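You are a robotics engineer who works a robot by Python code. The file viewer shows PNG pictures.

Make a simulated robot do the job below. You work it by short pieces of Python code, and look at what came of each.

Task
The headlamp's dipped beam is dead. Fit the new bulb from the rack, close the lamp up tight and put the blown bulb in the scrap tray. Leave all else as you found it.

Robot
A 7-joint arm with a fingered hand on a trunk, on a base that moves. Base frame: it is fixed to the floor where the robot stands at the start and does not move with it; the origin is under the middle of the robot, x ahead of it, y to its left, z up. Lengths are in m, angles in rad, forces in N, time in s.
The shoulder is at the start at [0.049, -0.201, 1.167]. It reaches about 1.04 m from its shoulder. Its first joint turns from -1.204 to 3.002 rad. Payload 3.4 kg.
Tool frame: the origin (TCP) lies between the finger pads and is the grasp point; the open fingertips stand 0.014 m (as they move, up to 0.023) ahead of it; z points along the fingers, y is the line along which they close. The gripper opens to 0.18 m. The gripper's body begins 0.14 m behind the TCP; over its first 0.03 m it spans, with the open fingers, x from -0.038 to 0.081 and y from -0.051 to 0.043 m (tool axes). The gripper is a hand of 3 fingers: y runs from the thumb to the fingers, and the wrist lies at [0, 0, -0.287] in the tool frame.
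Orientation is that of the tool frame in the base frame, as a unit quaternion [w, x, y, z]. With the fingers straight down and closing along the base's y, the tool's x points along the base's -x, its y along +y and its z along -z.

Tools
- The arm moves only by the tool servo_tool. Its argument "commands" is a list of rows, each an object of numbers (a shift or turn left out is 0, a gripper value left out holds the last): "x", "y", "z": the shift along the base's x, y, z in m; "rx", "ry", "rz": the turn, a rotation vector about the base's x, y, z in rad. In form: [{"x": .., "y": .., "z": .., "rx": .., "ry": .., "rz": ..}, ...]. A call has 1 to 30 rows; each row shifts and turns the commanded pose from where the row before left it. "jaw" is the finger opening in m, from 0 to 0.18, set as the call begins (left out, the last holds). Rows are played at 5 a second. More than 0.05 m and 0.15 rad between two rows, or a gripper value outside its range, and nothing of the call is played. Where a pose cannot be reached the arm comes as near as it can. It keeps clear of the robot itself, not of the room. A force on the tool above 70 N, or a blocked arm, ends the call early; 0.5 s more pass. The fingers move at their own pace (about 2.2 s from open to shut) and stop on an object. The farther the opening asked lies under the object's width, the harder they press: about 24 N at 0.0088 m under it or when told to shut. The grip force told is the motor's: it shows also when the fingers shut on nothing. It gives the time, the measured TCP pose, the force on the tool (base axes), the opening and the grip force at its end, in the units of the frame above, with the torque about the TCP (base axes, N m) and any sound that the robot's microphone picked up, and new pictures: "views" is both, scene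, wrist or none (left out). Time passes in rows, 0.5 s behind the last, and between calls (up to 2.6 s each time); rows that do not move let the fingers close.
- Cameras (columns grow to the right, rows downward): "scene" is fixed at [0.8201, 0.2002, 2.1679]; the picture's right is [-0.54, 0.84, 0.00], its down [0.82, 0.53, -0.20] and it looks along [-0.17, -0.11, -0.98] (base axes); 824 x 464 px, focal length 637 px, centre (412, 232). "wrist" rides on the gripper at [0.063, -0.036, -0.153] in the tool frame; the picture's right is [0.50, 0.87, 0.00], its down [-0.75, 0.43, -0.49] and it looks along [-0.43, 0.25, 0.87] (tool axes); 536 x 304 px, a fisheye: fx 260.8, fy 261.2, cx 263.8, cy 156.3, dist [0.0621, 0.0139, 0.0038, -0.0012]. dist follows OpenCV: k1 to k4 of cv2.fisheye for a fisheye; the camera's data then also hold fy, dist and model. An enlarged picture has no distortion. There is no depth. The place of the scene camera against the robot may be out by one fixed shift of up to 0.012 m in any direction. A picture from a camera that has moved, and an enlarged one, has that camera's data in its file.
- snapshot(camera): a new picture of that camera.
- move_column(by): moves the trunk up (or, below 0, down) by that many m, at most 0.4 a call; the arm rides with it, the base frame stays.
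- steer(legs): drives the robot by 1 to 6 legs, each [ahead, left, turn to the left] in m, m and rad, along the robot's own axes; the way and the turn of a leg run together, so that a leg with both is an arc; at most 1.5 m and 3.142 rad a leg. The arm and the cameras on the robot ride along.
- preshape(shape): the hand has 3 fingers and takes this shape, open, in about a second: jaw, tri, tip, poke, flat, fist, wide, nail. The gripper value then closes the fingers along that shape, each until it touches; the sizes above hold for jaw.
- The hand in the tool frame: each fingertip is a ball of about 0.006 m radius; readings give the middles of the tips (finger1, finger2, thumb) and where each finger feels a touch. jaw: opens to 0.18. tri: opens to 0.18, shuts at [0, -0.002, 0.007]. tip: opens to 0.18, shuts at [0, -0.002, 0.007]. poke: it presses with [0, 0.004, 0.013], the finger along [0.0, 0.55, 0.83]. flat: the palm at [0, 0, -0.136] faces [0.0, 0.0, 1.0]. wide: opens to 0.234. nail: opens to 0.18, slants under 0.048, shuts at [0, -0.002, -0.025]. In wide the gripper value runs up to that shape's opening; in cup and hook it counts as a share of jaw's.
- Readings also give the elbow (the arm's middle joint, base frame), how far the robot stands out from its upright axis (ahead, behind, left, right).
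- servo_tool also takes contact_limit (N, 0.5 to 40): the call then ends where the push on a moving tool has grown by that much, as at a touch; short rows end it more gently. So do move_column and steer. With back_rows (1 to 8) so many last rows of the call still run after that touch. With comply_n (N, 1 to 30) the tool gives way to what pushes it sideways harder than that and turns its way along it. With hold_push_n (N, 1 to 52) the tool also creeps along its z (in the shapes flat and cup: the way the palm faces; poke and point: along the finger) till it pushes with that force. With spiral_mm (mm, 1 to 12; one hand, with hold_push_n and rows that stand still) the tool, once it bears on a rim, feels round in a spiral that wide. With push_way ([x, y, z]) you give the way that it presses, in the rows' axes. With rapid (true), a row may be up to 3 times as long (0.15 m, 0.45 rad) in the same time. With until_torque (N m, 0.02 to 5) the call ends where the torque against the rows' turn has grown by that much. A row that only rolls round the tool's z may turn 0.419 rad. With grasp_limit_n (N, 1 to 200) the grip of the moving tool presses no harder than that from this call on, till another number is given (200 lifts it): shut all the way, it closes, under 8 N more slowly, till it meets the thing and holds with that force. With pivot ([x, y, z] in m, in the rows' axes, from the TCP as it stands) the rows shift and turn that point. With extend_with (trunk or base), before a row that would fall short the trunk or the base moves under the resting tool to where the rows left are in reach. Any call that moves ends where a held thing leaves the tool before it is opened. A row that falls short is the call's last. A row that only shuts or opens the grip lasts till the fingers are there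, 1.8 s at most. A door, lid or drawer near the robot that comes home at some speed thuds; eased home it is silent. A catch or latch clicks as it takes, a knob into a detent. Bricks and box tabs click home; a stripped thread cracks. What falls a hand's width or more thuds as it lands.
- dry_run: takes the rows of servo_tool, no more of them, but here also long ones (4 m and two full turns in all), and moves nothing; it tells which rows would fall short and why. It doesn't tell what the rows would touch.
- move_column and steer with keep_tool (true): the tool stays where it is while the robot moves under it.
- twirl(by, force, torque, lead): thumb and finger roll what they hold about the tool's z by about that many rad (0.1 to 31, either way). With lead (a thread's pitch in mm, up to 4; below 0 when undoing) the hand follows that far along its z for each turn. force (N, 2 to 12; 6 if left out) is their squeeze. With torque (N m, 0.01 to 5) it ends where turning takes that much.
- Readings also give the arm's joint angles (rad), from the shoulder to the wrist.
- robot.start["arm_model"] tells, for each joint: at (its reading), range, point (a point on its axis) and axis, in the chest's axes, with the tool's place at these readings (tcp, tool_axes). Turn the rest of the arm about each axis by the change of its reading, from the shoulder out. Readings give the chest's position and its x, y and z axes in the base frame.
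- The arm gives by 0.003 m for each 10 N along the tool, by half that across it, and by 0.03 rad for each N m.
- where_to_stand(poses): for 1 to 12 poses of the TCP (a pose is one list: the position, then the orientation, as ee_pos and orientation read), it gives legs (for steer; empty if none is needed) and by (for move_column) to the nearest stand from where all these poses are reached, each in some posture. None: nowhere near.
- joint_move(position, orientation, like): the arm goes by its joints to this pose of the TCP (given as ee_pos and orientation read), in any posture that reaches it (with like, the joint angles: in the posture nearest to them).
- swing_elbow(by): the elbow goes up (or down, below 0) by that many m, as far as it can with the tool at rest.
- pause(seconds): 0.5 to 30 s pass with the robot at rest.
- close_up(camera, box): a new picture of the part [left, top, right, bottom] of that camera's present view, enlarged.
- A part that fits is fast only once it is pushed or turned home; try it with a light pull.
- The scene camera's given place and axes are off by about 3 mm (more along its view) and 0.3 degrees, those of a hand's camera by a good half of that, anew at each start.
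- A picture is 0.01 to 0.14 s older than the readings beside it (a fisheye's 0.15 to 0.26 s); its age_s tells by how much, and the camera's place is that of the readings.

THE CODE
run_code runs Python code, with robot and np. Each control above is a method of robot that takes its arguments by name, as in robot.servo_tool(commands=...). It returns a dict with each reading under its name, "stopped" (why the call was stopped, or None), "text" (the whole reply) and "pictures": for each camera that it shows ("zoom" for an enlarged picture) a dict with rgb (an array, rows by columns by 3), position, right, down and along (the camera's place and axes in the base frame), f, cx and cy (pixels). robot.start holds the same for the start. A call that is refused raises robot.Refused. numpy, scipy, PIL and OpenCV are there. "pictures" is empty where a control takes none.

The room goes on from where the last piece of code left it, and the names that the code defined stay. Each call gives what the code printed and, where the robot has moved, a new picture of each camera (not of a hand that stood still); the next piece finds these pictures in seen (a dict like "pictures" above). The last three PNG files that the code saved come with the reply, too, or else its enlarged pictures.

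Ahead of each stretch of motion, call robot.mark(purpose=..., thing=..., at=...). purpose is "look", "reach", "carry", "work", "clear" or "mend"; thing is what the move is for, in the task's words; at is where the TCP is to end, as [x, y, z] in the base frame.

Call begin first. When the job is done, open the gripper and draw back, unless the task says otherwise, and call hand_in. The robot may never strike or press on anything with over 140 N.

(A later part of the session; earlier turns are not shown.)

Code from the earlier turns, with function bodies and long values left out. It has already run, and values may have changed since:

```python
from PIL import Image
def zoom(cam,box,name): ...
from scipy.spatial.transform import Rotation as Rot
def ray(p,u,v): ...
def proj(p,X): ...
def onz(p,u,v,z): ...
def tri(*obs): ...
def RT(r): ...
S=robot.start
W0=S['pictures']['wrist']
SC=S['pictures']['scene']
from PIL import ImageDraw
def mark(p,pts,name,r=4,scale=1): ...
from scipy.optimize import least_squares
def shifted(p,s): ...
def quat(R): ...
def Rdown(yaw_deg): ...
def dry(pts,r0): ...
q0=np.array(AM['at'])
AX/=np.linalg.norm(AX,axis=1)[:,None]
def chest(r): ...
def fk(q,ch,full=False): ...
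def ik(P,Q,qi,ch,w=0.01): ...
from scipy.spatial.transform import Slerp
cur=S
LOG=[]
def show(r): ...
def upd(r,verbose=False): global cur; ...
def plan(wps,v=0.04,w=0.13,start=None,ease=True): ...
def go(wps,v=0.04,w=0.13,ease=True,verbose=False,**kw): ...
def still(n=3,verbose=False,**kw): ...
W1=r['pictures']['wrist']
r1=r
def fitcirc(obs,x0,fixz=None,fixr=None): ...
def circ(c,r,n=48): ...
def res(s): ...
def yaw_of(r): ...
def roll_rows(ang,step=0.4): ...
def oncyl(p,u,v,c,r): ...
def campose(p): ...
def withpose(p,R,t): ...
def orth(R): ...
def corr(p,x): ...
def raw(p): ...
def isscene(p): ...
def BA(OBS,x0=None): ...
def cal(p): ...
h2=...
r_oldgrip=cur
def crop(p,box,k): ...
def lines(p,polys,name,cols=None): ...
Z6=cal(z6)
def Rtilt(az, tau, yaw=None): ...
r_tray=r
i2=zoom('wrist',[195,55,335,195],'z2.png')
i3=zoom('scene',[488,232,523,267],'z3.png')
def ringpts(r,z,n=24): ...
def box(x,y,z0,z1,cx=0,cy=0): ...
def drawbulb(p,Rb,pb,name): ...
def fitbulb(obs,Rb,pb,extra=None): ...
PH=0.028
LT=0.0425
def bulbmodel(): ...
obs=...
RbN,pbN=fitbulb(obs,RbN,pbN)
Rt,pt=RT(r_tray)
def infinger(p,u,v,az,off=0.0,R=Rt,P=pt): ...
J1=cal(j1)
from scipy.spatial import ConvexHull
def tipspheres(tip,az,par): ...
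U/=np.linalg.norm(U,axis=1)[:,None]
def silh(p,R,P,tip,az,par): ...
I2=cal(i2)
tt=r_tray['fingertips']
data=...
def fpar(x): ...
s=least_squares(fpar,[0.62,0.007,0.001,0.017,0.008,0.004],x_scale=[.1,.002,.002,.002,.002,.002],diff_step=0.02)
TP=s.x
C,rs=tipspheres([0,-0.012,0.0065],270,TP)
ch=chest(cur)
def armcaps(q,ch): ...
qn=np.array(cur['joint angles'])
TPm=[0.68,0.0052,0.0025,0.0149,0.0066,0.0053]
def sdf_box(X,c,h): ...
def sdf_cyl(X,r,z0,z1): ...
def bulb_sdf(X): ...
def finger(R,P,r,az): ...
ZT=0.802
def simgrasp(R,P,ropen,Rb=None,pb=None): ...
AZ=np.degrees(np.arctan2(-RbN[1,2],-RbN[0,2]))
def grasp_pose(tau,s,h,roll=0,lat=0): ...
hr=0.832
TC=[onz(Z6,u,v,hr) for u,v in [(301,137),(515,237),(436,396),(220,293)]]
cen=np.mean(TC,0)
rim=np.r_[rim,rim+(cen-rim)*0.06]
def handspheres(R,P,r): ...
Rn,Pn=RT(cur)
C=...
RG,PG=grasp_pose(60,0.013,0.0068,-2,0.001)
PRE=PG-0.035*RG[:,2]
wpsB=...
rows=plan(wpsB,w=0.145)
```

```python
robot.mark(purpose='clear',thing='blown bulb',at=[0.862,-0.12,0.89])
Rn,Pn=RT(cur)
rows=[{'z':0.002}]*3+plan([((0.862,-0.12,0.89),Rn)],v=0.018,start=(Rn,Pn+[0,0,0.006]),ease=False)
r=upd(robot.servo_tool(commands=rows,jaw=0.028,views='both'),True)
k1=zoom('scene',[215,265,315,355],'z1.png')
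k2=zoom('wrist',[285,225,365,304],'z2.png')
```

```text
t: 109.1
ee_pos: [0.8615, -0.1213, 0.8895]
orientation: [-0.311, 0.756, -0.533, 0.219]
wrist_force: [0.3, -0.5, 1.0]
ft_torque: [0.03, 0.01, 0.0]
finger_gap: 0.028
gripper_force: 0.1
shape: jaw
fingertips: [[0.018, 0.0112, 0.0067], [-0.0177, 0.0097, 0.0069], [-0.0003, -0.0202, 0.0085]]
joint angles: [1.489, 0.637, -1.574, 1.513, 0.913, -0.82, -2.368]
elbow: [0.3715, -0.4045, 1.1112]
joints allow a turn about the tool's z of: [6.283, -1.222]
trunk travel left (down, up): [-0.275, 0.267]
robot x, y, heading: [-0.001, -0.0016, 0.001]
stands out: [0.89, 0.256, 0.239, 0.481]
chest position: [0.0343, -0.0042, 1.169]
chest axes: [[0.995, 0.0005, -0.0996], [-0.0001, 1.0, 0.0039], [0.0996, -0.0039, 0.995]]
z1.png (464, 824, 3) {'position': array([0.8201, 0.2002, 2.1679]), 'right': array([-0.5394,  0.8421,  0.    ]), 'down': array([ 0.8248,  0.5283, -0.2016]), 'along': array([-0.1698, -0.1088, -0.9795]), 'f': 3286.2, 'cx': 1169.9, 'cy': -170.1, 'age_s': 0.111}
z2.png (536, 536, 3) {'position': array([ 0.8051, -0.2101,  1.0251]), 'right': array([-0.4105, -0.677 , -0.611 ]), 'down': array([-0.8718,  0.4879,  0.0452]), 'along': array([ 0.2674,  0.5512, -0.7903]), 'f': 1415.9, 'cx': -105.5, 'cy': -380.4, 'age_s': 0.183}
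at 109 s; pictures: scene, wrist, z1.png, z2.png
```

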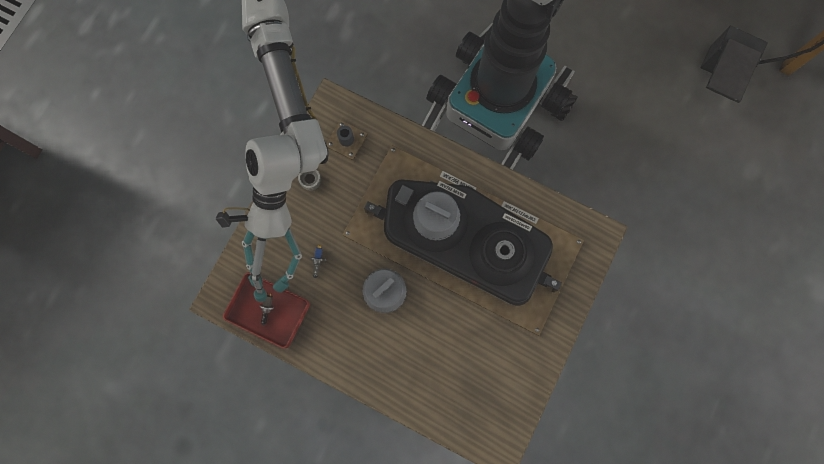

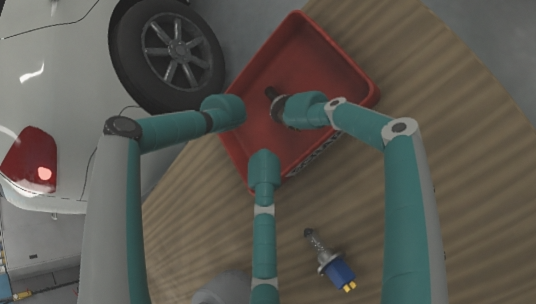

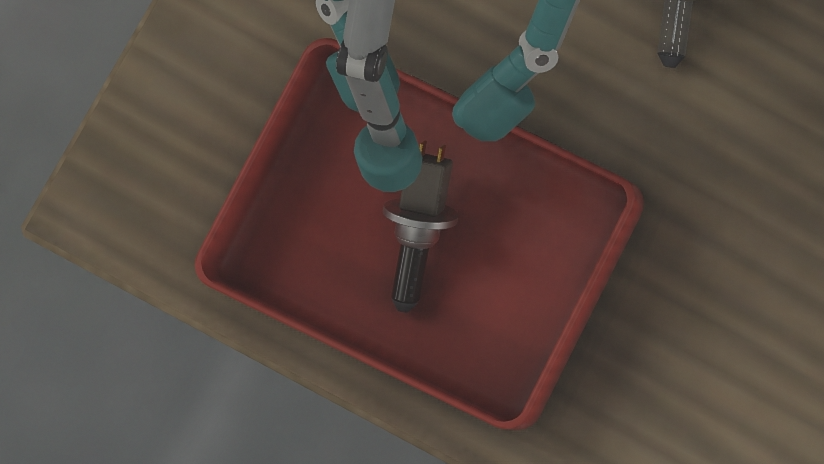

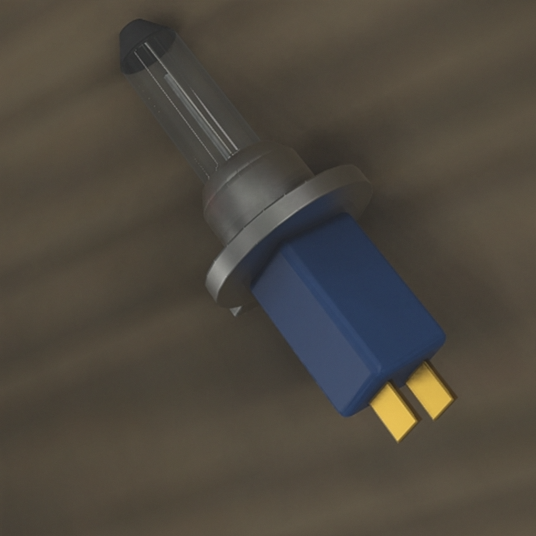

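```python
K2=cal(k2)
obs2=obs+[(K2,(-.003,-.004,PH),398,442),(K2,(.003,-.004,PH),418,421),(K2,(-.003,.004,PH),434,419),(K2,(.003,.004,PH),456,397)]
print([np.round(proj(K2,RbN@np.array(m)+pbN),0) for m in [(-.003,-.004,PH),(.003,-.004,PH),(-.003,.004,PH),(.003,.004,PH),(0,0,-LT)]])
drawbulb(K2,RbN,pbN,'z3.png')
robot.mark(purpose='reach',thing='new bulb',at=[float(x) for x in PG])
wpsB=[((0.79,-0.112,0.91),Rtilt(22,49,105)),((0.73,-0.102,0.885),Rtilt(23,55,15)),(PRE,RG)]
rows=plan(wpsB,w=0.148);print(len(rows),robot.dry_run(commands=rows[:30])['text'])
if len(rows)<=30:
    r=upd(robot.servo_tool(commands=rows,views='both'),True)
    cp=armcaps(np.array(r['joint angles']),chest(r));print(cp)
    W11=r['pictures']['wrist'];u,v=proj(W11,pbN+0.005*RbN[:,2])
    l1=zoom('wrist',[int(u-55),int(v-55),int(u+55),int(v+55)],'z1.png')
    drawbulb(cal(l1),RbN,pbN,'z2.png')
```

```text
[array([408., 389.]), array([388., 411.]), array([442., 369.]), array([422., 391.]), array([125.,  13.])]
30 every row is in reach
fingertips at the last pose, as now bent (base frame): [[0.728, -0.092, 0.862], [0.721, -0.116, 0.835], [0.707, -0.083, 0.834]]
t: 115.6
ee_pos: [0.7125, -0.0982, 0.8468]
orientation: [0.034, 0.765, 0.408, 0.496]
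wrist_force: [0.1, -0.1, -1.0]
ft_torque: [-0.01, 0.02, -0.01]
finger_gap: 0.028
gripper_force: 0.1
shape: jaw
fingertips: [[0.018, 0.0112, 0.0067], [-0.0177, 0.0097, 0.0069], [-0.0003, -0.0202, 0.0085]]
joint angles: [0.382, 0.297, -0.403, 2.028, 0.291, -1.108, 1.164]
elbow: [0.1802, -0.2998, 0.8177]
joints allow a turn about the tool's z of: [2.618, -6.283]
trunk travel left (down, up): [-0.275, 0.267]
robot x, y, heading: [-0.0011, -0.0016, 0.001]
stands out: [0.738, 0.256, 0.239, 0.378]
chest position: [0.0325, -0.0034, 1.1682]
chest axes: [[0.9951, 0.0003, -0.0986], [0.0, 1.0, 0.0033], [0.0986, -0.0033, 0.9951]]
{'fore': (array([ 0.2823, -0.2537,  0.8551]), array([ 0.4518, -0.1416,  0.9857]), 0.042), 'j6': (array([ 0.4518, -0.1416,  0.9857]), array([ 0.4926, -0.2168,  0.9973]), 0.05), 'hand': (array([ 0.4832, -0.1994,  0.9946]), array([ 0.5916, -0.1512,  0.9258]), 0.048), 'cam': (array([ 0.5732, -0.0893,  0.9603]), array([ 0.5732, -0.0893,  0.9603]), 0.028), 'elbow': (array([ 0.1819, -0.3034,  0.8179]), array([ 0.1819, -0.3034,  0.8179]), 0.085)}
z1.png (536, 536, 3) {'position': array([ 0.5805, -0.0885,  0.9552]), 'right': array([ 0.5987, -0.2486,  0.7614]), 'down': array([-0.2637, -0.9588, -0.1057]), 'along': array([ 0.7564, -0.1375, -0.6396]), 'f': 1206.4, 'cx': 291.7, 'cy': 479.8, 'age_s': 0.182}
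at 116 s; pictures: scene, wrist, z3.png, z1.png, z2.png
```

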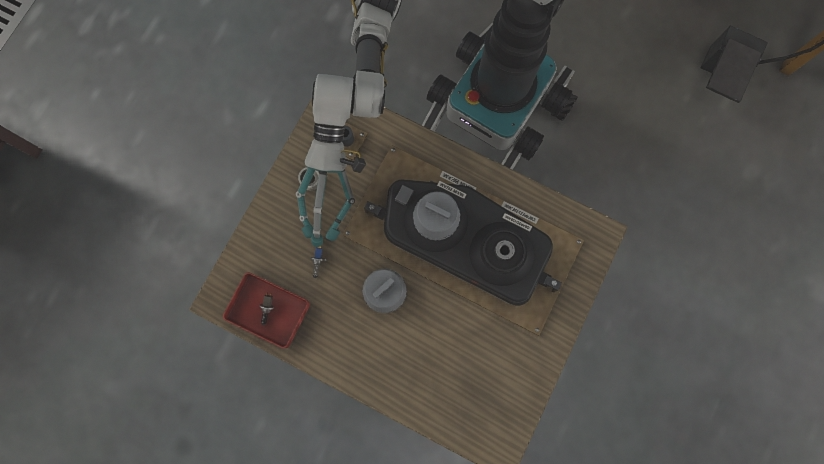

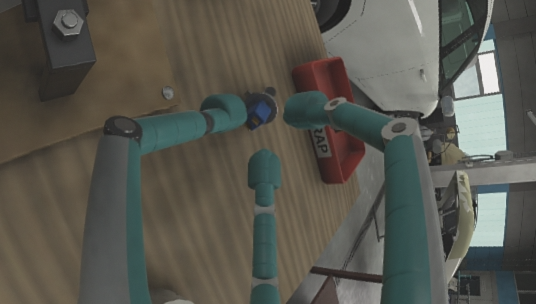

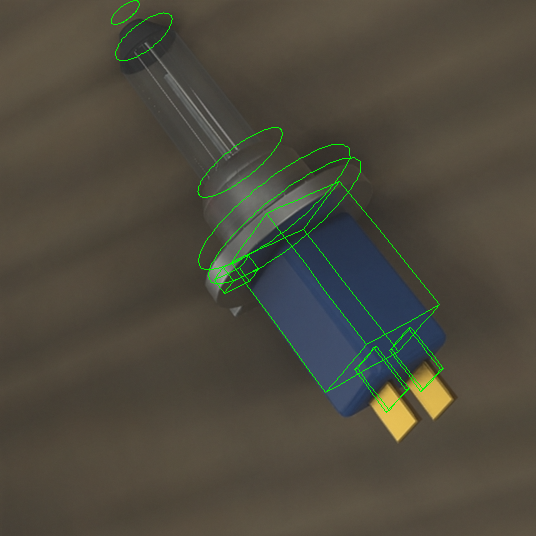

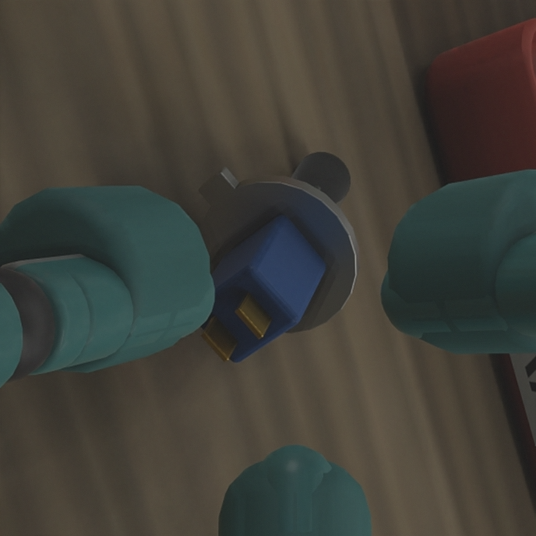

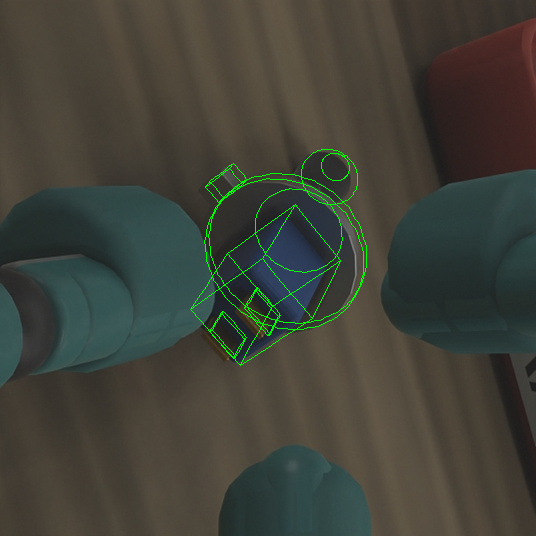

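```python
r_pre=cur
m1=zoom('scene',[292,222,348,278],'z1.png');M1=cal(m1)
m2=zoom('wrist',[236,80,292,136],'z2.png');M2=cal(m2)
Rn,Pn=RT(cur)
def drawall(p,Rb,pb,name,r=None):
    drawbulb(p,Rb,pb,name)
    if r is not None:
        R,P=RT(r);im=Image.open(name);d=ImageDraw.Draw(im)
        for tip,az in zip(r['fingertips'],(30,150,270)):
            h=silh(p,R,P,tip,az,TPm);v=h.points[h.vertices];d.line([tuple(x) for x in np.r_[v,v[:1]]],fill=(255,255,0))
        im.save(name)
drawall(M1,RbN,pbN,'z3.png',cur)
```

```text
z1.png (464, 824, 3) {'position': array([0.8201, 0.2002, 2.1679]), 'right': array([-0.5394,  0.8421,  0.    ]), 'down': array([ 0.8248,  0.5283, -0.2016]), 'along': array([-0.1698, -0.1088, -0.9795]), 'f': 5281.4, 'cx': 1174.3, 'cy': 82.9, 'age_s': 0.11}
z2.png (536, 536, 3) {'position': array([ 0.5805, -0.0885,  0.9552]), 'right': array([ 0.5987, -0.2486,  0.7614]), 'down': array([-0.2637, -0.9588, -0.1057]), 'along': array([ 0.7564, -0.1375, -0.6396]), 'f': 1999.5, 'cx': 266.4, 'cy': 645.3, 'age_s': 0.182}
at 116 s; pictures: z1.png, z2.png, z3.png
```

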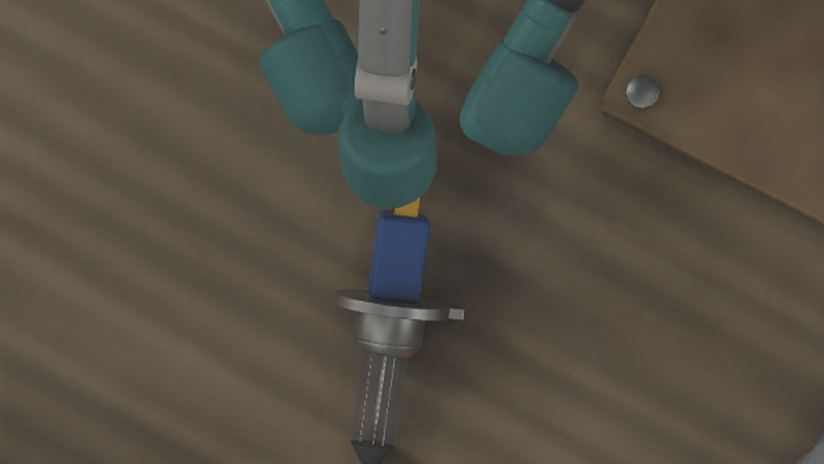

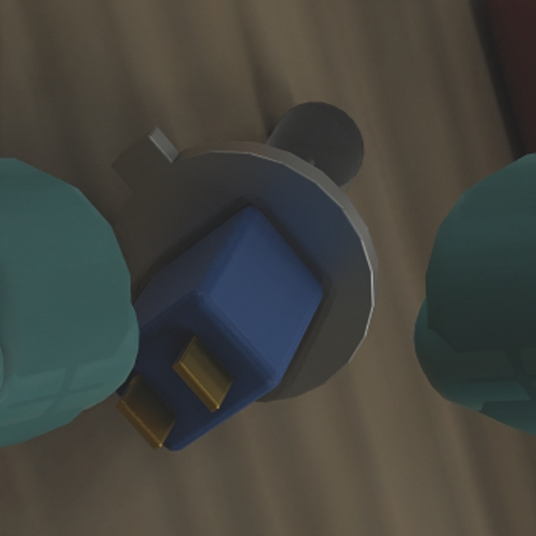

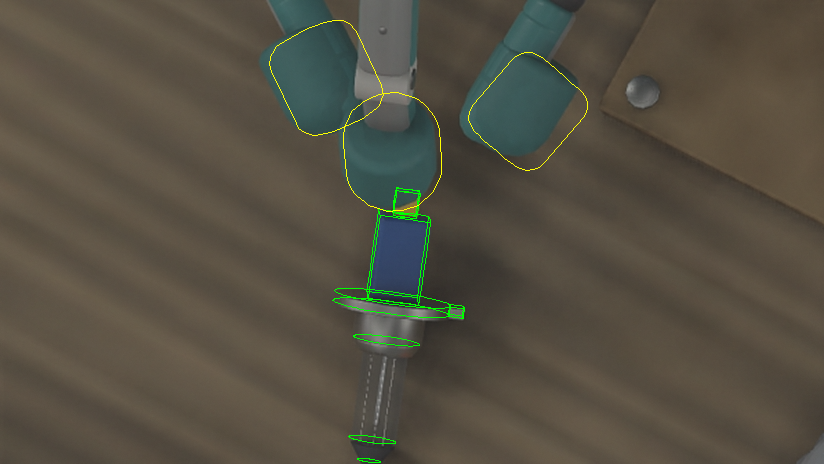

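```python
left=np.array([-np.sin(np.radians(AZ)),np.cos(np.radians(AZ)),0]);fwd=np.array([left[1],-left[0],0])
PG2=PG-0.0012*left+0.0003*fwd+np.array([0,0,-0.0015])
r=go([(PG2-0.012*RG[:,2]+np.array([0,0,0.001]),RG),(PG2,RG)],v=0.005,contact_limit=2.5,views='both',verbose=True)
print(PG2)
n1=zoom('scene',[295,232,345,282],'z1.png');N1=cal(n1)
n2=zoom('wrist',[220,80,310,170],'z2.png');N2=cal(n2)
drawall(N2,RbN,pbN,'z3.png',cur)
```

```text
t: 118.0
ee_pos: [0.7399, -0.089, 0.8289]
orientation: [0.033, 0.764, 0.406, 0.501]
wrist_force: [-0.3, 0.0, -0.2]
ft_torque: [-0.01, 0.0, -0.01]
finger_gap: 0.028
gripper_force: 0.2
shape: jaw
fingertips: [[0.018, 0.0112, 0.0067], [-0.0177, 0.0097, 0.0069], [-0.0003, -0.0202, 0.0085]]
joint angles: [0.419, 0.262, -0.417, 1.909, 0.284, -1.031, 1.141]
elbow: [0.1951, -0.2873, 0.8182]
joints allow a turn about the tool's z of: [2.618, -6.283]
trunk travel left (down, up): [-0.275, 0.267]
robot x, y, heading: [-0.0011, -0.0016, 0.001]
stands out: [0.766, 0.256, 0.239, 0.363]
chest position: [0.0327, -0.0033, 1.1682]
chest axes: [[0.9951, 0.0003, -0.0987], [0.0, 1.0, 0.0032], [0.0987, -0.0032, 0.9951]]
[ 0.7409 -0.0882  0.8284]
z1.png (464, 824, 3) {'position': array([0.8201, 0.2002, 2.1679]), 'right': array([-0.5394,  0.8421,  0.    ]), 'down': array([ 0.8248,  0.5283, -0.2016]), 'along': array([-0.1698, -0.1088, -0.9795]), 'f': 5915.2, 'cx': 1265.8, 'cy': -0.0, 'age_s': 0.122}
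z2.png (536, 536, 3) {'position': array([ 0.6088, -0.0799,  0.9367]), 'right': array([ 0.5923, -0.2505,  0.7658]), 'down': array([-0.2615, -0.9587, -0.1113]), 'along': array([ 0.7621, -0.1343, -0.6334]), 'f': 1504.9, 'cx': 260.8, 'cy': 454.8, 'age_s': 0.161}
at 118 s; pictures: scene, wrist, z1.png, z2.png, z3.png
```

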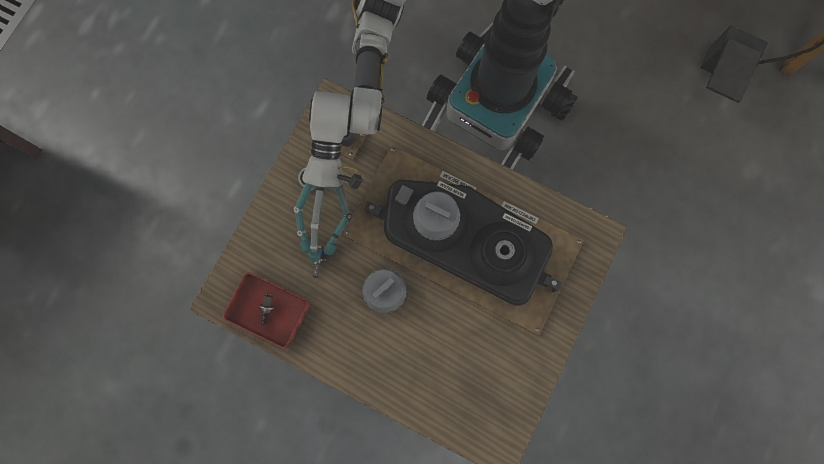

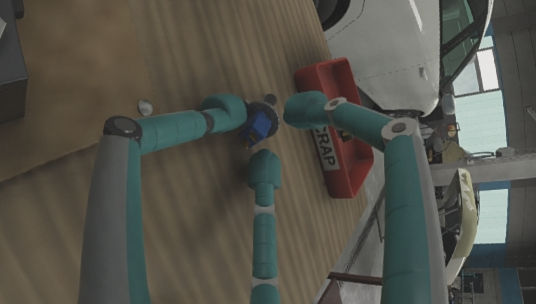

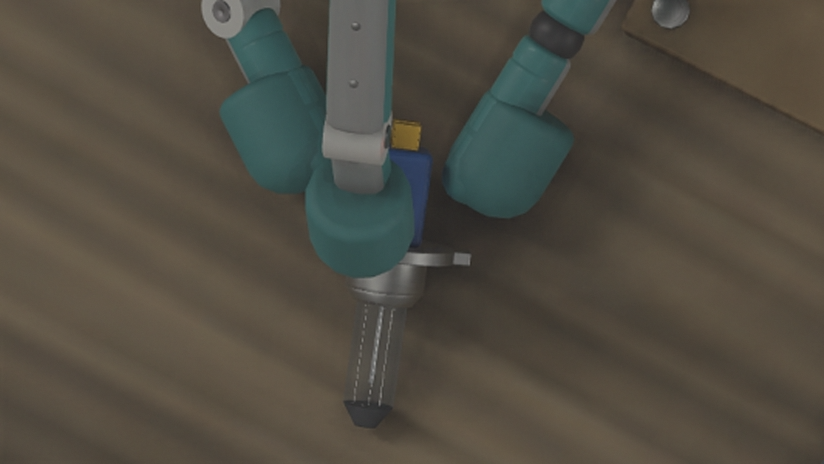

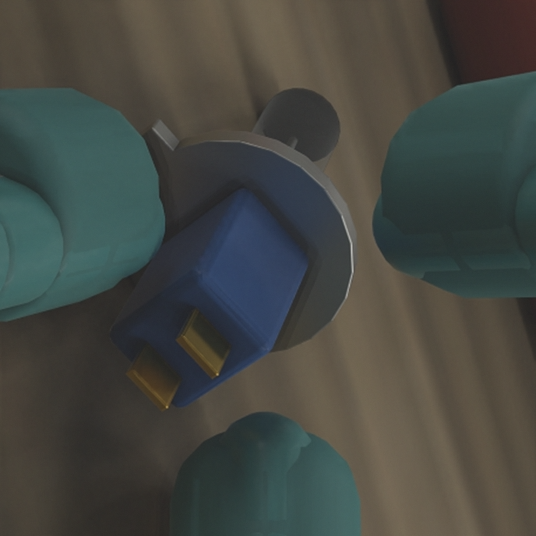

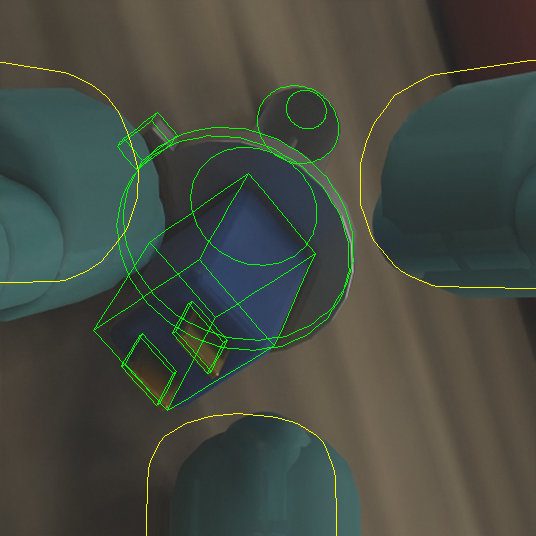

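```python
for nm,p,r_ in [('n2',n2,cur),('W',cur['pictures']['wrist'],cur),('m2',m2,r_pre),('i2',i2,r_tray),('h2',h2,r_oldgrip),('W0',W0,S),('W1',W1,r1)]:
    R,P=RT(r_);Rc,tc=campose(p);print(nm,R.T@(tc-P),R.T@Rc[:,2],R.T@Rc[:,0])
Rn,Pn=RT(cur)
print('\n'.join(simgrasp(Rn,Pn,0.0205)))
drawall(N1,RbN,pbN,'z1.png',cur)
```

```text
n2 [ 0.0634 -0.0338 -0.1541] [-0.4266  0.2476  0.8699] [ 0.5018  0.865  -0.0002]
W [ 0.0634 -0.0338 -0.1541] [-0.4266  0.2476  0.8699] [ 0.5018  0.865  -0.0002]
m2 [ 0.0628 -0.0349 -0.1553] [-0.4271  0.2461  0.8702] [ 0.4978  0.8673 -0.0009]
i2 [ 0.0625 -0.0364 -0.1545] [-0.4288  0.2468  0.8689] [0.4995 0.8664 0.0004]
h2 [ 0.0641 -0.0356 -0.1533] [-0.4264  0.2457  0.8705] [ 0.4991  0.8666 -0.0001]
W0 [ 0.0627 -0.0371 -0.1542] [-0.4263  0.2469  0.8702] [ 0.4989  0.8666 -0.0014]
W1 [ 0.0624 -0.0368 -0.1532] [-0.4269  0.2486  0.8695] [ 0.4999  0.8661 -0.0022]
f30 table 36.2 clear 7.8 | r 7.7 block at [ -2.9 -12.7  11.6] flange 2.4 glass 16.8
f150 table 0.5 clear 4.8 | r 13.3 block at [-10.6   7.1  18.3] flange 8.3 glass 22.7
f270 table -0.8 clear 5.5 | r 13.3 block at [10.6  0.8 18.8] flange 6.8 glass 22.8
at 118 s; pictures: z1.png
```

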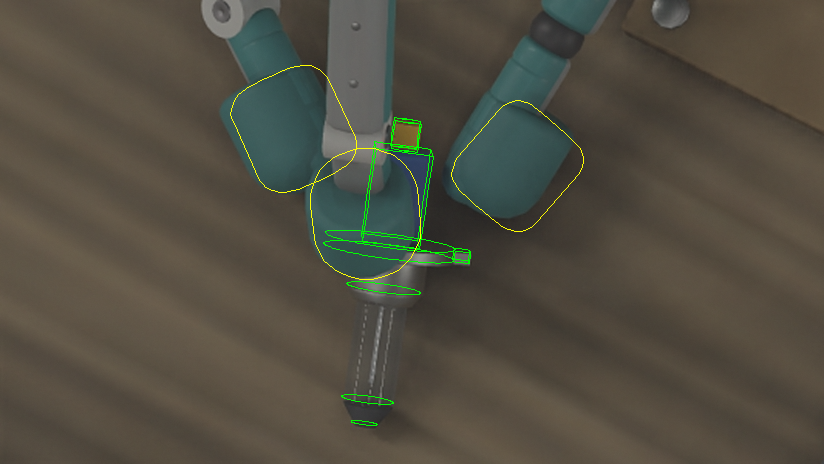

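```python
Ts=[];Rs_=[]
for r_ in [S]+LOG:
    if 'wrist' in r_['pictures']:
        R,P=RT(r_);Rc,tc=campose(r_['pictures']['wrist']);Ts.append(R.T@(tc-P));Rs_.append(R.T@orth(Rc))
Tm=np.mean(Ts,0);Rm=Rot.from_matrix(np.array(Rs_)).mean().as_matrix();print(len(Ts),Tm,np.std(Ts,0))
def toolpose(p):
    Rc,tc=campose(p);R=orth(Rc)@Rm.T;return R,tc-R@Tm
Rn,Pn=toolpose(n2);print(Pn,PG2)
print('\n'.join(simgrasp(Rn,Pn,0.0205)))
for d in ([0,0.001,-0.001],[0.001,0.001,-0.001],[0.002,0.001,-0.0015]):
    print(d);print('\n'.join(simgrasp(Rn,Pn+d[0]*fwd+d[1]*left+np.array([0,0,d[2]]),0.0205)))
```

```text
29 [ 0.0626 -0.036  -0.1543] [0.0016 0.0009 0.0008]
[ 0.7416 -0.0901  0.8305] [ 0.7409 -0.0882  0.8284]
f30 table 37.7 clear 8.9 | r 6.1 block at [ -4.6 -12.6  11.3] flange 2.3 glass 16.8
f150 table 2.1 clear 6.5 | r 10.9 block at [-10.7   4.2  17.3] flange 7.0 glass 21.7
f270 table 0.7 clear 3.5 | r 15.3 block at [10.5  0.1 18.4] flange 6.4 glass 22.4
[0, 0.001, -0.001]
f30 table 36.7 clear 7.9 | r 6.9 block at [ -3.5 -12.6  10.8] flange 2.0 glass 16.3
f150 table 1.1 clear 5.4 | r 12.5 block at [-10.8   5.9  17.2] flange 7.4 glass 21.7
f270 table -0.3 clear 4.7 | r 14.1 block at [10.5  0.4 17.9] flange 6.0 glass 21.9
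[0.001, 0.001, -0.001]
f30 table 36.7 clear 7.7 | r 6.5 block at [ -3.5 -12.5  10. ] flange 1.5 glass 15.6
f150 table 1.1 clear 5.4 | r 12.1 block at [-10.5   5.4  16.2] flange 6.3 glass 20.7
f270 table -0.3 clear 4.6 | r 14.1 block at [10.5  0.2 17. ] flange 5.0 glass 21.0
[0.002, 0.001, -0.0015]
f30 table 36.2 clear 7.0 | r 6.9 block at [ -3.5 -12.6   8.8] flange 1.1 glass 15.0
f150 table 0.6 clear 5.4 | r 12.5 block at [-10.8   5.9  15.2] flange 5.8 glass 19.7
f270 table -0.8 clear 4.7 | r 14.1 block at [10.5  0.4 15.9] flange 4.0 glass 19.9
at 118 s; pictures: none, as the robot has not moved
```

```python
d=0.0005*fwd+0.0014*left+np.array([0,0,-0.0012])
rows=[dict(zip('xyz',map(float,d)))]+[{'x':0.0}]*5
r=upd(robot.servo_tool(commands=rows,jaw=0.0,grasp_limit_n=7,views='both'),True)
o1=zoom('scene',[295,232,345,282],'z1.png')
o2=zoom('wrist',[220,80,310,170],'z2.png')
```

```text
t: 119.6
ee_pos: [0.7404, -0.0885, 0.8279]
orientation: [0.033, 0.764, 0.406, 0.501]
wrist_force: [0.0, -0.4, -0.6]
mean force: [-0.04, -0.07, 0.23]
ft_torque: [0.0, -0.01, 0.03]
finger_gap: 0.009
gripper_force: 5.5
shape: jaw
fingertips: [[0.0052, 0.0029, 0.0072], [-0.0119, 0.0085, 0.0062], [0.0005, -0.0107, 0.0074]]
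touch: [[0.0013, 0.0006, 0.0077], [-0.0096, 0.0046, 0.0064], [-0.002, -0.006, 0.0072]]
joint angles: [0.417, 0.258, -0.419, 1.908, 0.283, -1.03, 1.14]
elbow: [0.1967, -0.2849, 0.8205]
joints allow a turn about the tool's z of: [2.618, -6.283]
trunk travel left (down, up): [-0.275, 0.267]
robot x, y, heading: [-0.0011, -0.0016, 0.001]
stands out: [0.76, 0.256, 0.239, 0.362]
chest position: [0.0326, -0.0032, 1.1682]
chest axes: [[0.9951, 0.0003, -0.0986], [0.0, 1.0, 0.0031], [0.0986, -0.0031, 0.9951]]
z1.png (464, 824, 3) {'position': array([0.8201, 0.2002, 2.1679]), 'right': array([-0.5394,  0.8421,  0.    ]), 'down': array([ 0.8248,  0.5283, -0.2016]), 'along': array([-0.1698, -0.1088, -0.9795]), 'f': 5915.2, 'cx': 1265.8, 'cy': -0.0, 'age_s': 0.13}
z2.png (536, 536, 3) {'position': array([ 0.6087, -0.0772,  0.9343]), 'right': array([ 0.5941, -0.2495,  0.7647]), 'down': array([-0.2608, -0.959 , -0.1103]), 'along': array([ 0.761 , -0.1339, -0.6348]), 'f': 1504.9, 'cx': 260.8, 'cy': 454.8, 'age_s': 0.169}
at 120 s; pictures: scene, wrist, z1.png, z2.png
```

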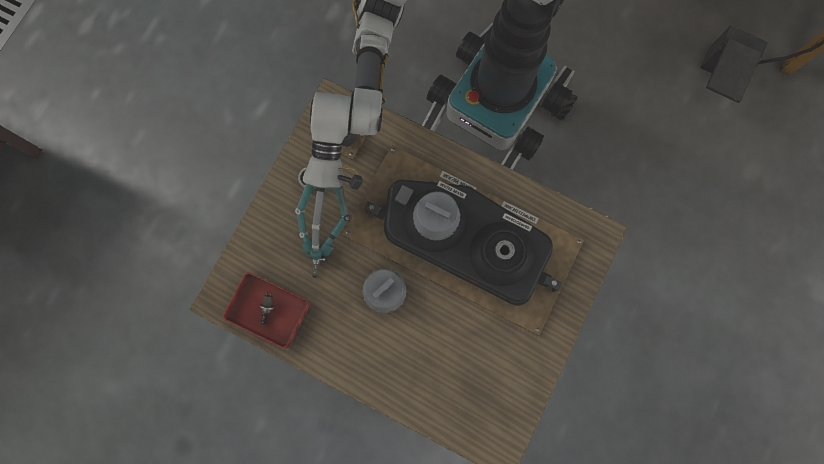

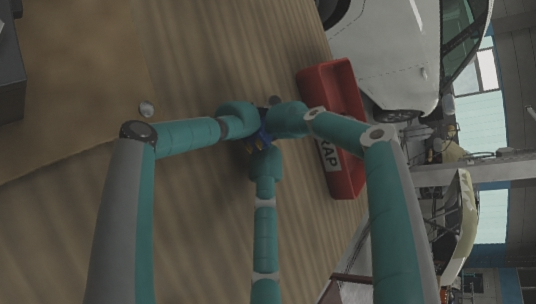

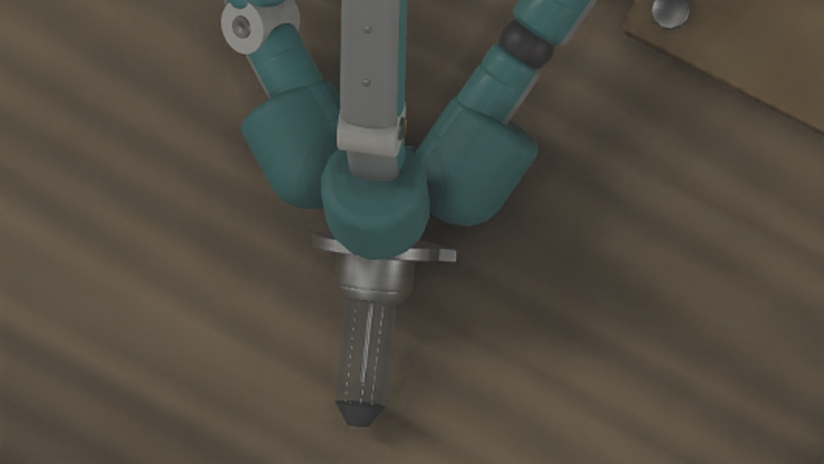

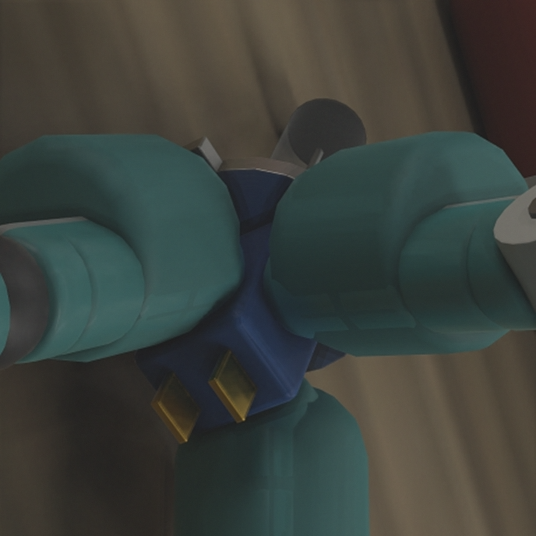

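```python
robot.mark(purpose='carry',thing='new bulb',at=[0.5506,0.2424,0.95])
rows=[{'z':0.001},{'z':0.002},{'z':0.004},{'z':0.008,'x':-0.002},{'z':0.012,'x':-0.003},{'z':0.012,'x':-0.003},{'z':0.006,'x':-0.002}]
r=upd(robot.servo_tool(commands=rows,grasp_limit_n=12,views='both'),True)
u,v=proj(cal(SC),np.array(r['ee_pos'])+0.015*fwd)
p1=zoom('scene',[int(u-25),int(v-25),int(u+25),int(v+25)],'z1.png')
p2=zoom('wrist',[220,80,310,170],'z2.png')
```

```text
t: 121.5
ee_pos: [0.7306, -0.0883, 0.8727]
orientation: [0.034, 0.764, 0.405, 0.501]
wrist_force: [-0.7, -0.4, 0.5]
ft_torque: [0.02, 0.0, 0.03]
finger_gap: 0.0089
gripper_force: 8.6
shape: jaw
fingertips: [[0.0052, 0.0029, 0.0072], [-0.0119, 0.0085, 0.0062], [0.0005, -0.0107, 0.0074]]
touch: [[0.0012, 0.0018, 0.0079], [-0.0105, 0.0039, 0.0074], [-0.0014, -0.0061, 0.0074]]
joint angles: [0.454, 0.265, -0.41, 1.998, 0.295, -1.148, 1.169]
elbow: [0.2084, -0.2886, 0.8261]
joints allow a turn about the tool's z of: [2.443, -6.283]
trunk travel left (down, up): [-0.275, 0.267]
robot x, y, heading: [-0.0011, -0.0016, 0.001]
stands out: [0.749, 0.256, 0.239, 0.365]
chest position: [0.0327, -0.0032, 1.1682]
chest axes: [[0.9951, 0.0003, -0.0987], [0.0, 1.0, 0.0032], [0.0987, -0.0031, 0.9951]]
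z1.png (464, 824, 3) {'position': array([0.8201, 0.2002, 2.1679]), 'right': array([-0.5394,  0.8421,  0.    ]), 'down': array([ 0.8248,  0.5283, -0.2016]), 'along': array([-0.1698, -0.1088, -0.9795]), 'f': 5915.2, 'cx': 1302.9, 'cy': 83.5, 'age_s': 0.123}
z2.png (536, 536, 3) {'position': array([ 0.598 , -0.0787,  0.9791]), 'right': array([ 0.5936, -0.2521,  0.7642]), 'down': array([-0.2626, -0.9584, -0.1121]), 'along': array([ 0.7607, -0.1341, -0.6352]), 'f': 1504.9, 'cx': 260.8, 'cy': 454.8, 'age_s': 0.162}
at 121 s; pictures: scene, wrist, z1.png, z2.png
```

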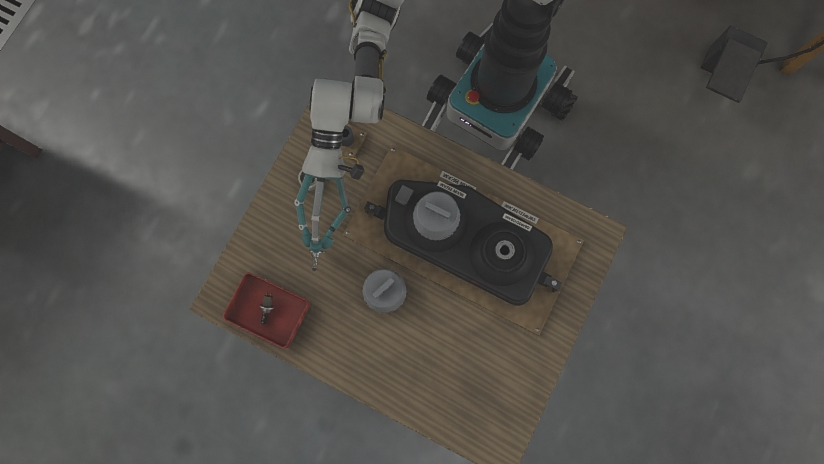

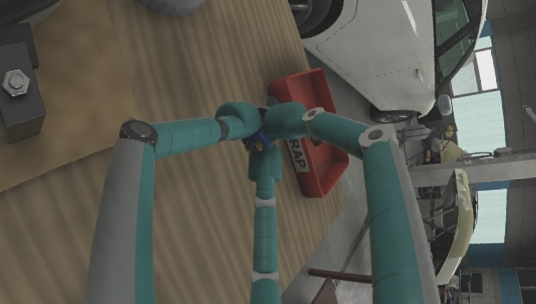

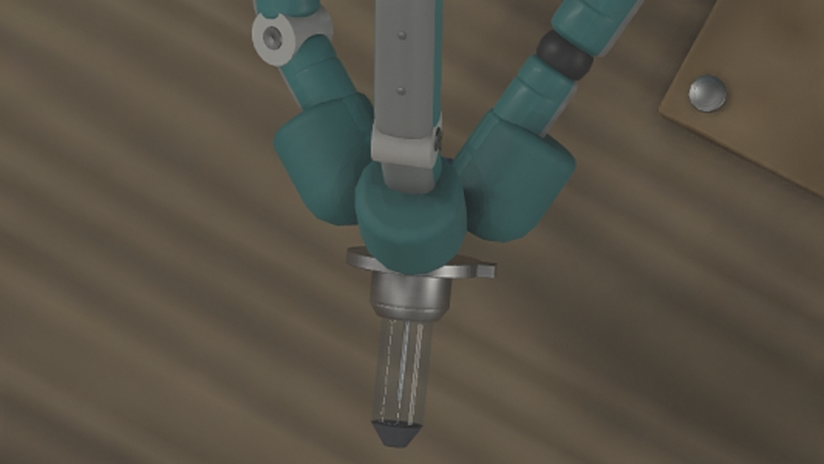

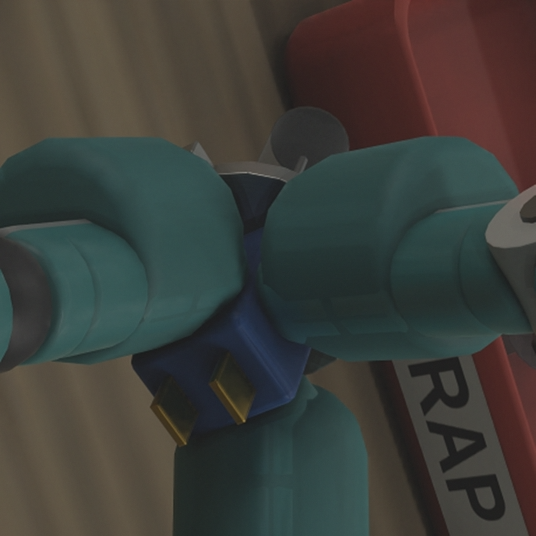

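```python
P1c,P2c=cal(p1),cal(p2)
obsH=[(P2c,(.003,-.004,PH),209,384),(P2c,(-.003,-.004,PH),243,422),(P2c,(.003,.004,PH),150,405),(P2c,(-.003,.004,PH),183,445),(P2c,(0,0,-.037),309,144),(P2c,(.0184,-.003,-.0025),198,142),
(P1c,(0,0,-LT),396,444),(P1c,(.0184,-.003,-.00125),496,271),(P1c,(0,0,-.037),397.5,427)]
Rh,Ph=toolpose(p2)
RbW,pbW=fitbulb(obsH,RbN,pbN+np.array([-0.01,0,0.046]))
RbT=Rh.T@RbW;pbT=Rh.T@(pbW-Ph);print(RbT,pbT,'angle',np.degrees(np.arccos(-RbT[2,2])))
drawbulb(P2c,RbW,pbW,'z1.png');drawbulb(P1c,RbW,pbW,'z2.png')
I3=cal(i3)
nl,nr=onz(I3,427,116,0.933),onz(I3,497,150,0.933);nl2,nr2=onz(I3,423,130,0.933),onz(I3,485,161,0.933)
cs,e=fitcirc([(I3,[(281,236),(533,236),(405,112),(408,360),(320,325),(497,325)])],[0.55,0.24,0.933,0.019],fixz=0.933);print(cs,e)
for a,b in((nl,nr),(nl2,nr2)):
    m=(a+b)/2-cs[:3];print('notch az',np.degrees(np.arctan2(m[1],m[0]))%360,'width',np.linalg.norm(a-b))
print('bore',fitcirc([(I3,[(339,240),(468,240),(403,177),(403,303)])],[0.55,0.24,0.93,0.01],fixz=0.929))
def seatR(az): return Rot.from_euler('z',az,degrees=True).as_matrix()
def hand_for(Rb,pb): 
    R=Rb@RbT.T;return R,pb-R@pbT
SEAT=np.array([0.5506,0.2424,0.933])
for dz in (0,0.06):
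    R,P=hand_for(seatR(185.5),SEAT+[0,0,dz]);print(P,R[:,2],ik(P,R,np.array([1.77,-0.2,-1.48,1.3,1.64,-1.66,0.87]),chest(cur)))
```

```text
res [ 1.4 -1.1 -3.8  0.5  3.3  0.2 -0.6 -1.4 -0.8 -3.  -1.7  0.1 -1.4  1.7 -5.3 -0.2 -0.8 -5.7]
[[ 0.4759 -0.8385 -0.2656]
 [-0.8785 -0.4673 -0.0995]
 [-0.0407  0.2807 -0.9591]] [-0.0047  0.0007  0.0219] angle 16.451272648469967
[0.5504 0.2421 0.933  0.0186] [-0.05  0.06 -0.01 -0.07  0.12 -0.04]
notch az 183.4424566558059 width 0.011432348649719436
notch az 184.04840526962496 width 0.010179665741246373
bore (array([0.5503, 0.2422, 0.93  , 0.0095]), array([ 0.05,  0.05, -0.05, -0.05]))
[0.5459 0.2517 0.9528] [ 0.0674 -0.2755 -0.9591] (array([ 1.7949, -0.4014, -1.5655,  1.0644,  1.5896, -1.8413,  0.8515]), np.float64(0.006932531220586592), np.float64(0.02136940345881665))
[0.5459 0.2517 1.0128] [ 0.0674 -0.2755 -0.9591] (array([ 1.9148, -0.4014, -1.5383,  1.036 ,  1.6852, -1.8739,  0.8259]), np.float64(0.009418272338633984), np.float64(0.028710694612797516))
at 121 s; pictures: z1.png, z2.png
```

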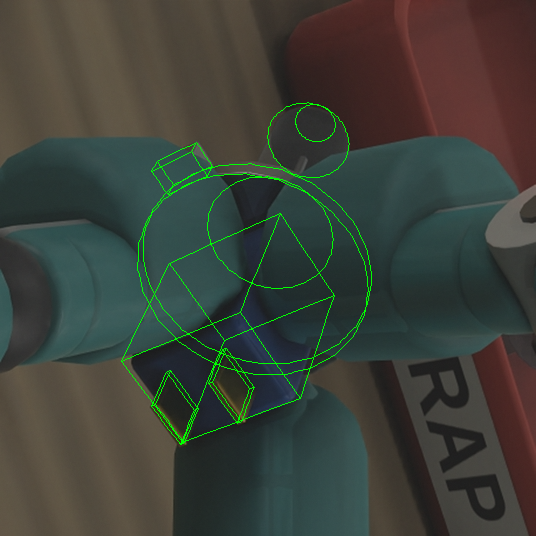

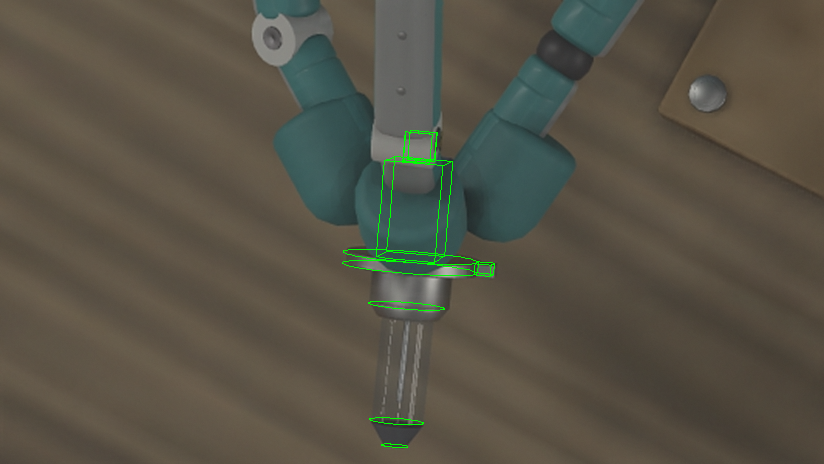

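```python
SEAT=np.array([0.5505,0.2423,0.933]);NAZ=184.2
RS,PS=hand_for(seatR(NAZ),SEAT+[0,0,0.056])
Rn,Pn=RT(cur)
sl=Slerp([0,1],Rot.from_matrix([Rn,RS]))
wpsC=[((0.705,-0.05,0.975),sl(0.3).as_matrix()),((0.665,0.11,1.03),sl(0.75).as_matrix())]
rows=plan(wpsC,v=0.035,w=0.12);print(len(rows),robot.dry_run(commands=rows)['text'])
# the same last leg as seen from a base 0.07 to the left
rows2=plan(wpsC+[(PS-[0,0.07,0],RS),(PS-[0,0.07,0.056],RS)],v=0.035,w=0.12);print(len(rows2),robot.dry_run(commands=rows2)['text'])
print(robot.where_to_stand(poses=[list(map(float,PS))+quat(RS),list(map(float,PS-[0,0,0.056]))+quat(RS)])['text'])
C,c_=chest(cur)
print(ik(PS,RS,np.array([1.77,-0.2,-1.48,1.3,1.64,-1.66,0.87]),(C,c_+[0,0.07,0])))
for P,Q in wpsC: print(P,Q[:,2],'tip',np.array(P)+Q@(pbT+RbT@[0,0,-LT]))
```

```text
13 every row is in reach
fingertips at the last pose, as now bent (base frame): [[0.668, 0.116, 1.023], [0.678, 0.101, 1.025], [0.657, 0.107, 1.021]]
19 every row is in reach
fingertips at the last pose, as now bent (base frame): [[0.547, 0.185, 0.944], [0.56, 0.174, 0.948], [0.538, 0.174, 0.947]]
legs: [[0.075, 0.15, 0.0]]
by: 0.0
(array([ 1.8938, -0.2305, -1.5297,  1.2594,  1.6996, -1.9052,  0.9079]), np.float64(5.35001570436471e-07), np.float64(3.2317220838800936e-06))
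(0.705, -0.05, 0.975) [ 0.5589  0.3178 -0.7659] tip [ 0.7445 -0.0255  0.9322]
(0.665, 0.11, 1.03) [ 0.1992 -0.0107 -0.9799] tip [0.6802 0.1171 0.9691]
at 121 s; pictures: scene, wrist
```

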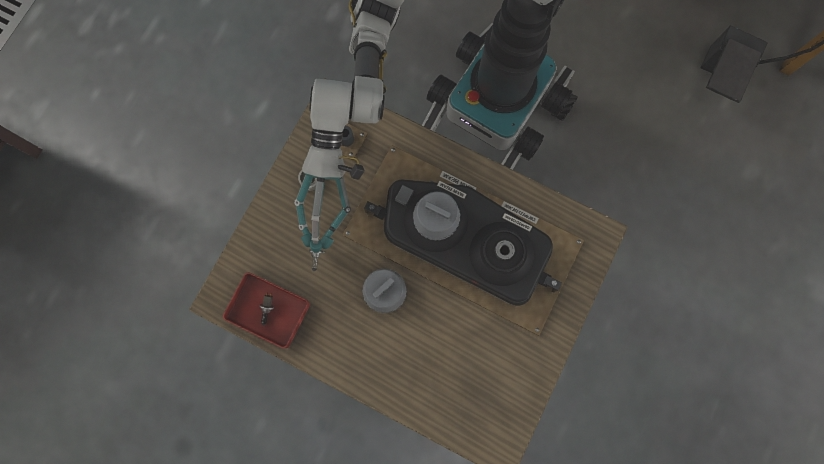

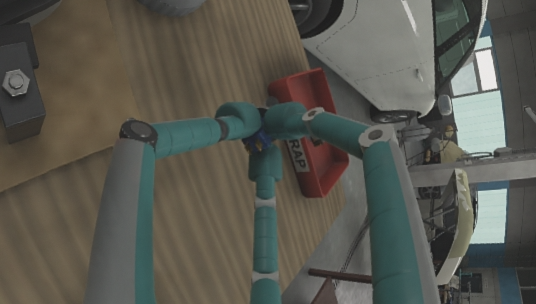

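```python
r=go(wpsC,v=0.035,w=0.12,views='none');print(r['joint angles'],r['elbow'])
if not r['stopped'] and r['gripper_force']>4:
    r=upd(robot.steer(legs=[[0,0.07,0]]),True)
    s=robot.snapshot(camera='wrist')
    q2=zoom('wrist',[220,80,310,170],'z2.png')
```

```text
t 124.6 pos [0.6651 0.1104 1.0295] zaxis [ 0.1983 -0.0123 -0.9801] yaw_y 17.8 F [-0.6, 0.3, 0.4] T [-0.02, -0.01, 0.01] gap 0.0098 grip 8.5 stopped None
    touch: [[0.0008, 0.0004, 0.0067], [-0.0102, 0.0027, 0.006], [-0.0025, -0.0065, 0.0071]]
[1.691, 0.042, -1.244, 1.389, 1.323, -1.859, 0.976] [0.4338, -0.1879, 1.1884]
t: 126.6
ee_pos: [0.6653, 0.1806, 1.0295]
orientation: [0.085, 0.588, 0.803, 0.054]
wrist_force: [0.0, -0.1, -0.7]
ft_torque: [0.0, -0.02, 0.06]
finger_gap: 0.0094
gripper_force: 8.1
shape: jaw
fingertips: [[0.0041, 0.0027, 0.0058], [-0.0118, 0.0071, 0.0071], [0.0005, -0.0107, 0.0074]]
touch: [[0.0008, 0.0007, 0.0068], [-0.0102, 0.0033, 0.0072], [-0.0023, -0.0069, 0.0068]]
joint angles: [1.691, 0.042, -1.244, 1.391, 1.323, -1.857, 0.976]
elbow: [0.4326, -0.1189, 1.1848]
trunk travel left (down, up): [-0.276, 0.267]
robot x, y, heading: [0.002, 0.0693, 0.001]
stands out: [0.706, 0.259, 0.246, 0.272]
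chest position: [0.0318, 0.0682, 1.1692]
chest axes: [[0.9951, -0.0003, -0.0993], [0.0004, 1.0, 0.0013], [0.0993, -0.0014, 0.9951]]
z2.png (536, 536, 3) {'position': array([0.5814, 0.2286, 1.1706]), 'right': array([0.6623, 0.7386, 0.1262]), 'down': array([ 0.5299, -0.5808,  0.618 ]), 'along': array([ 0.5297, -0.3425, -0.7759]), 'f': 1504.9, 'cx': 260.8, 'cy': 454.8, 'age_s': 0.164}
at 127 s; pictures: scene, wrist, z2.png
```

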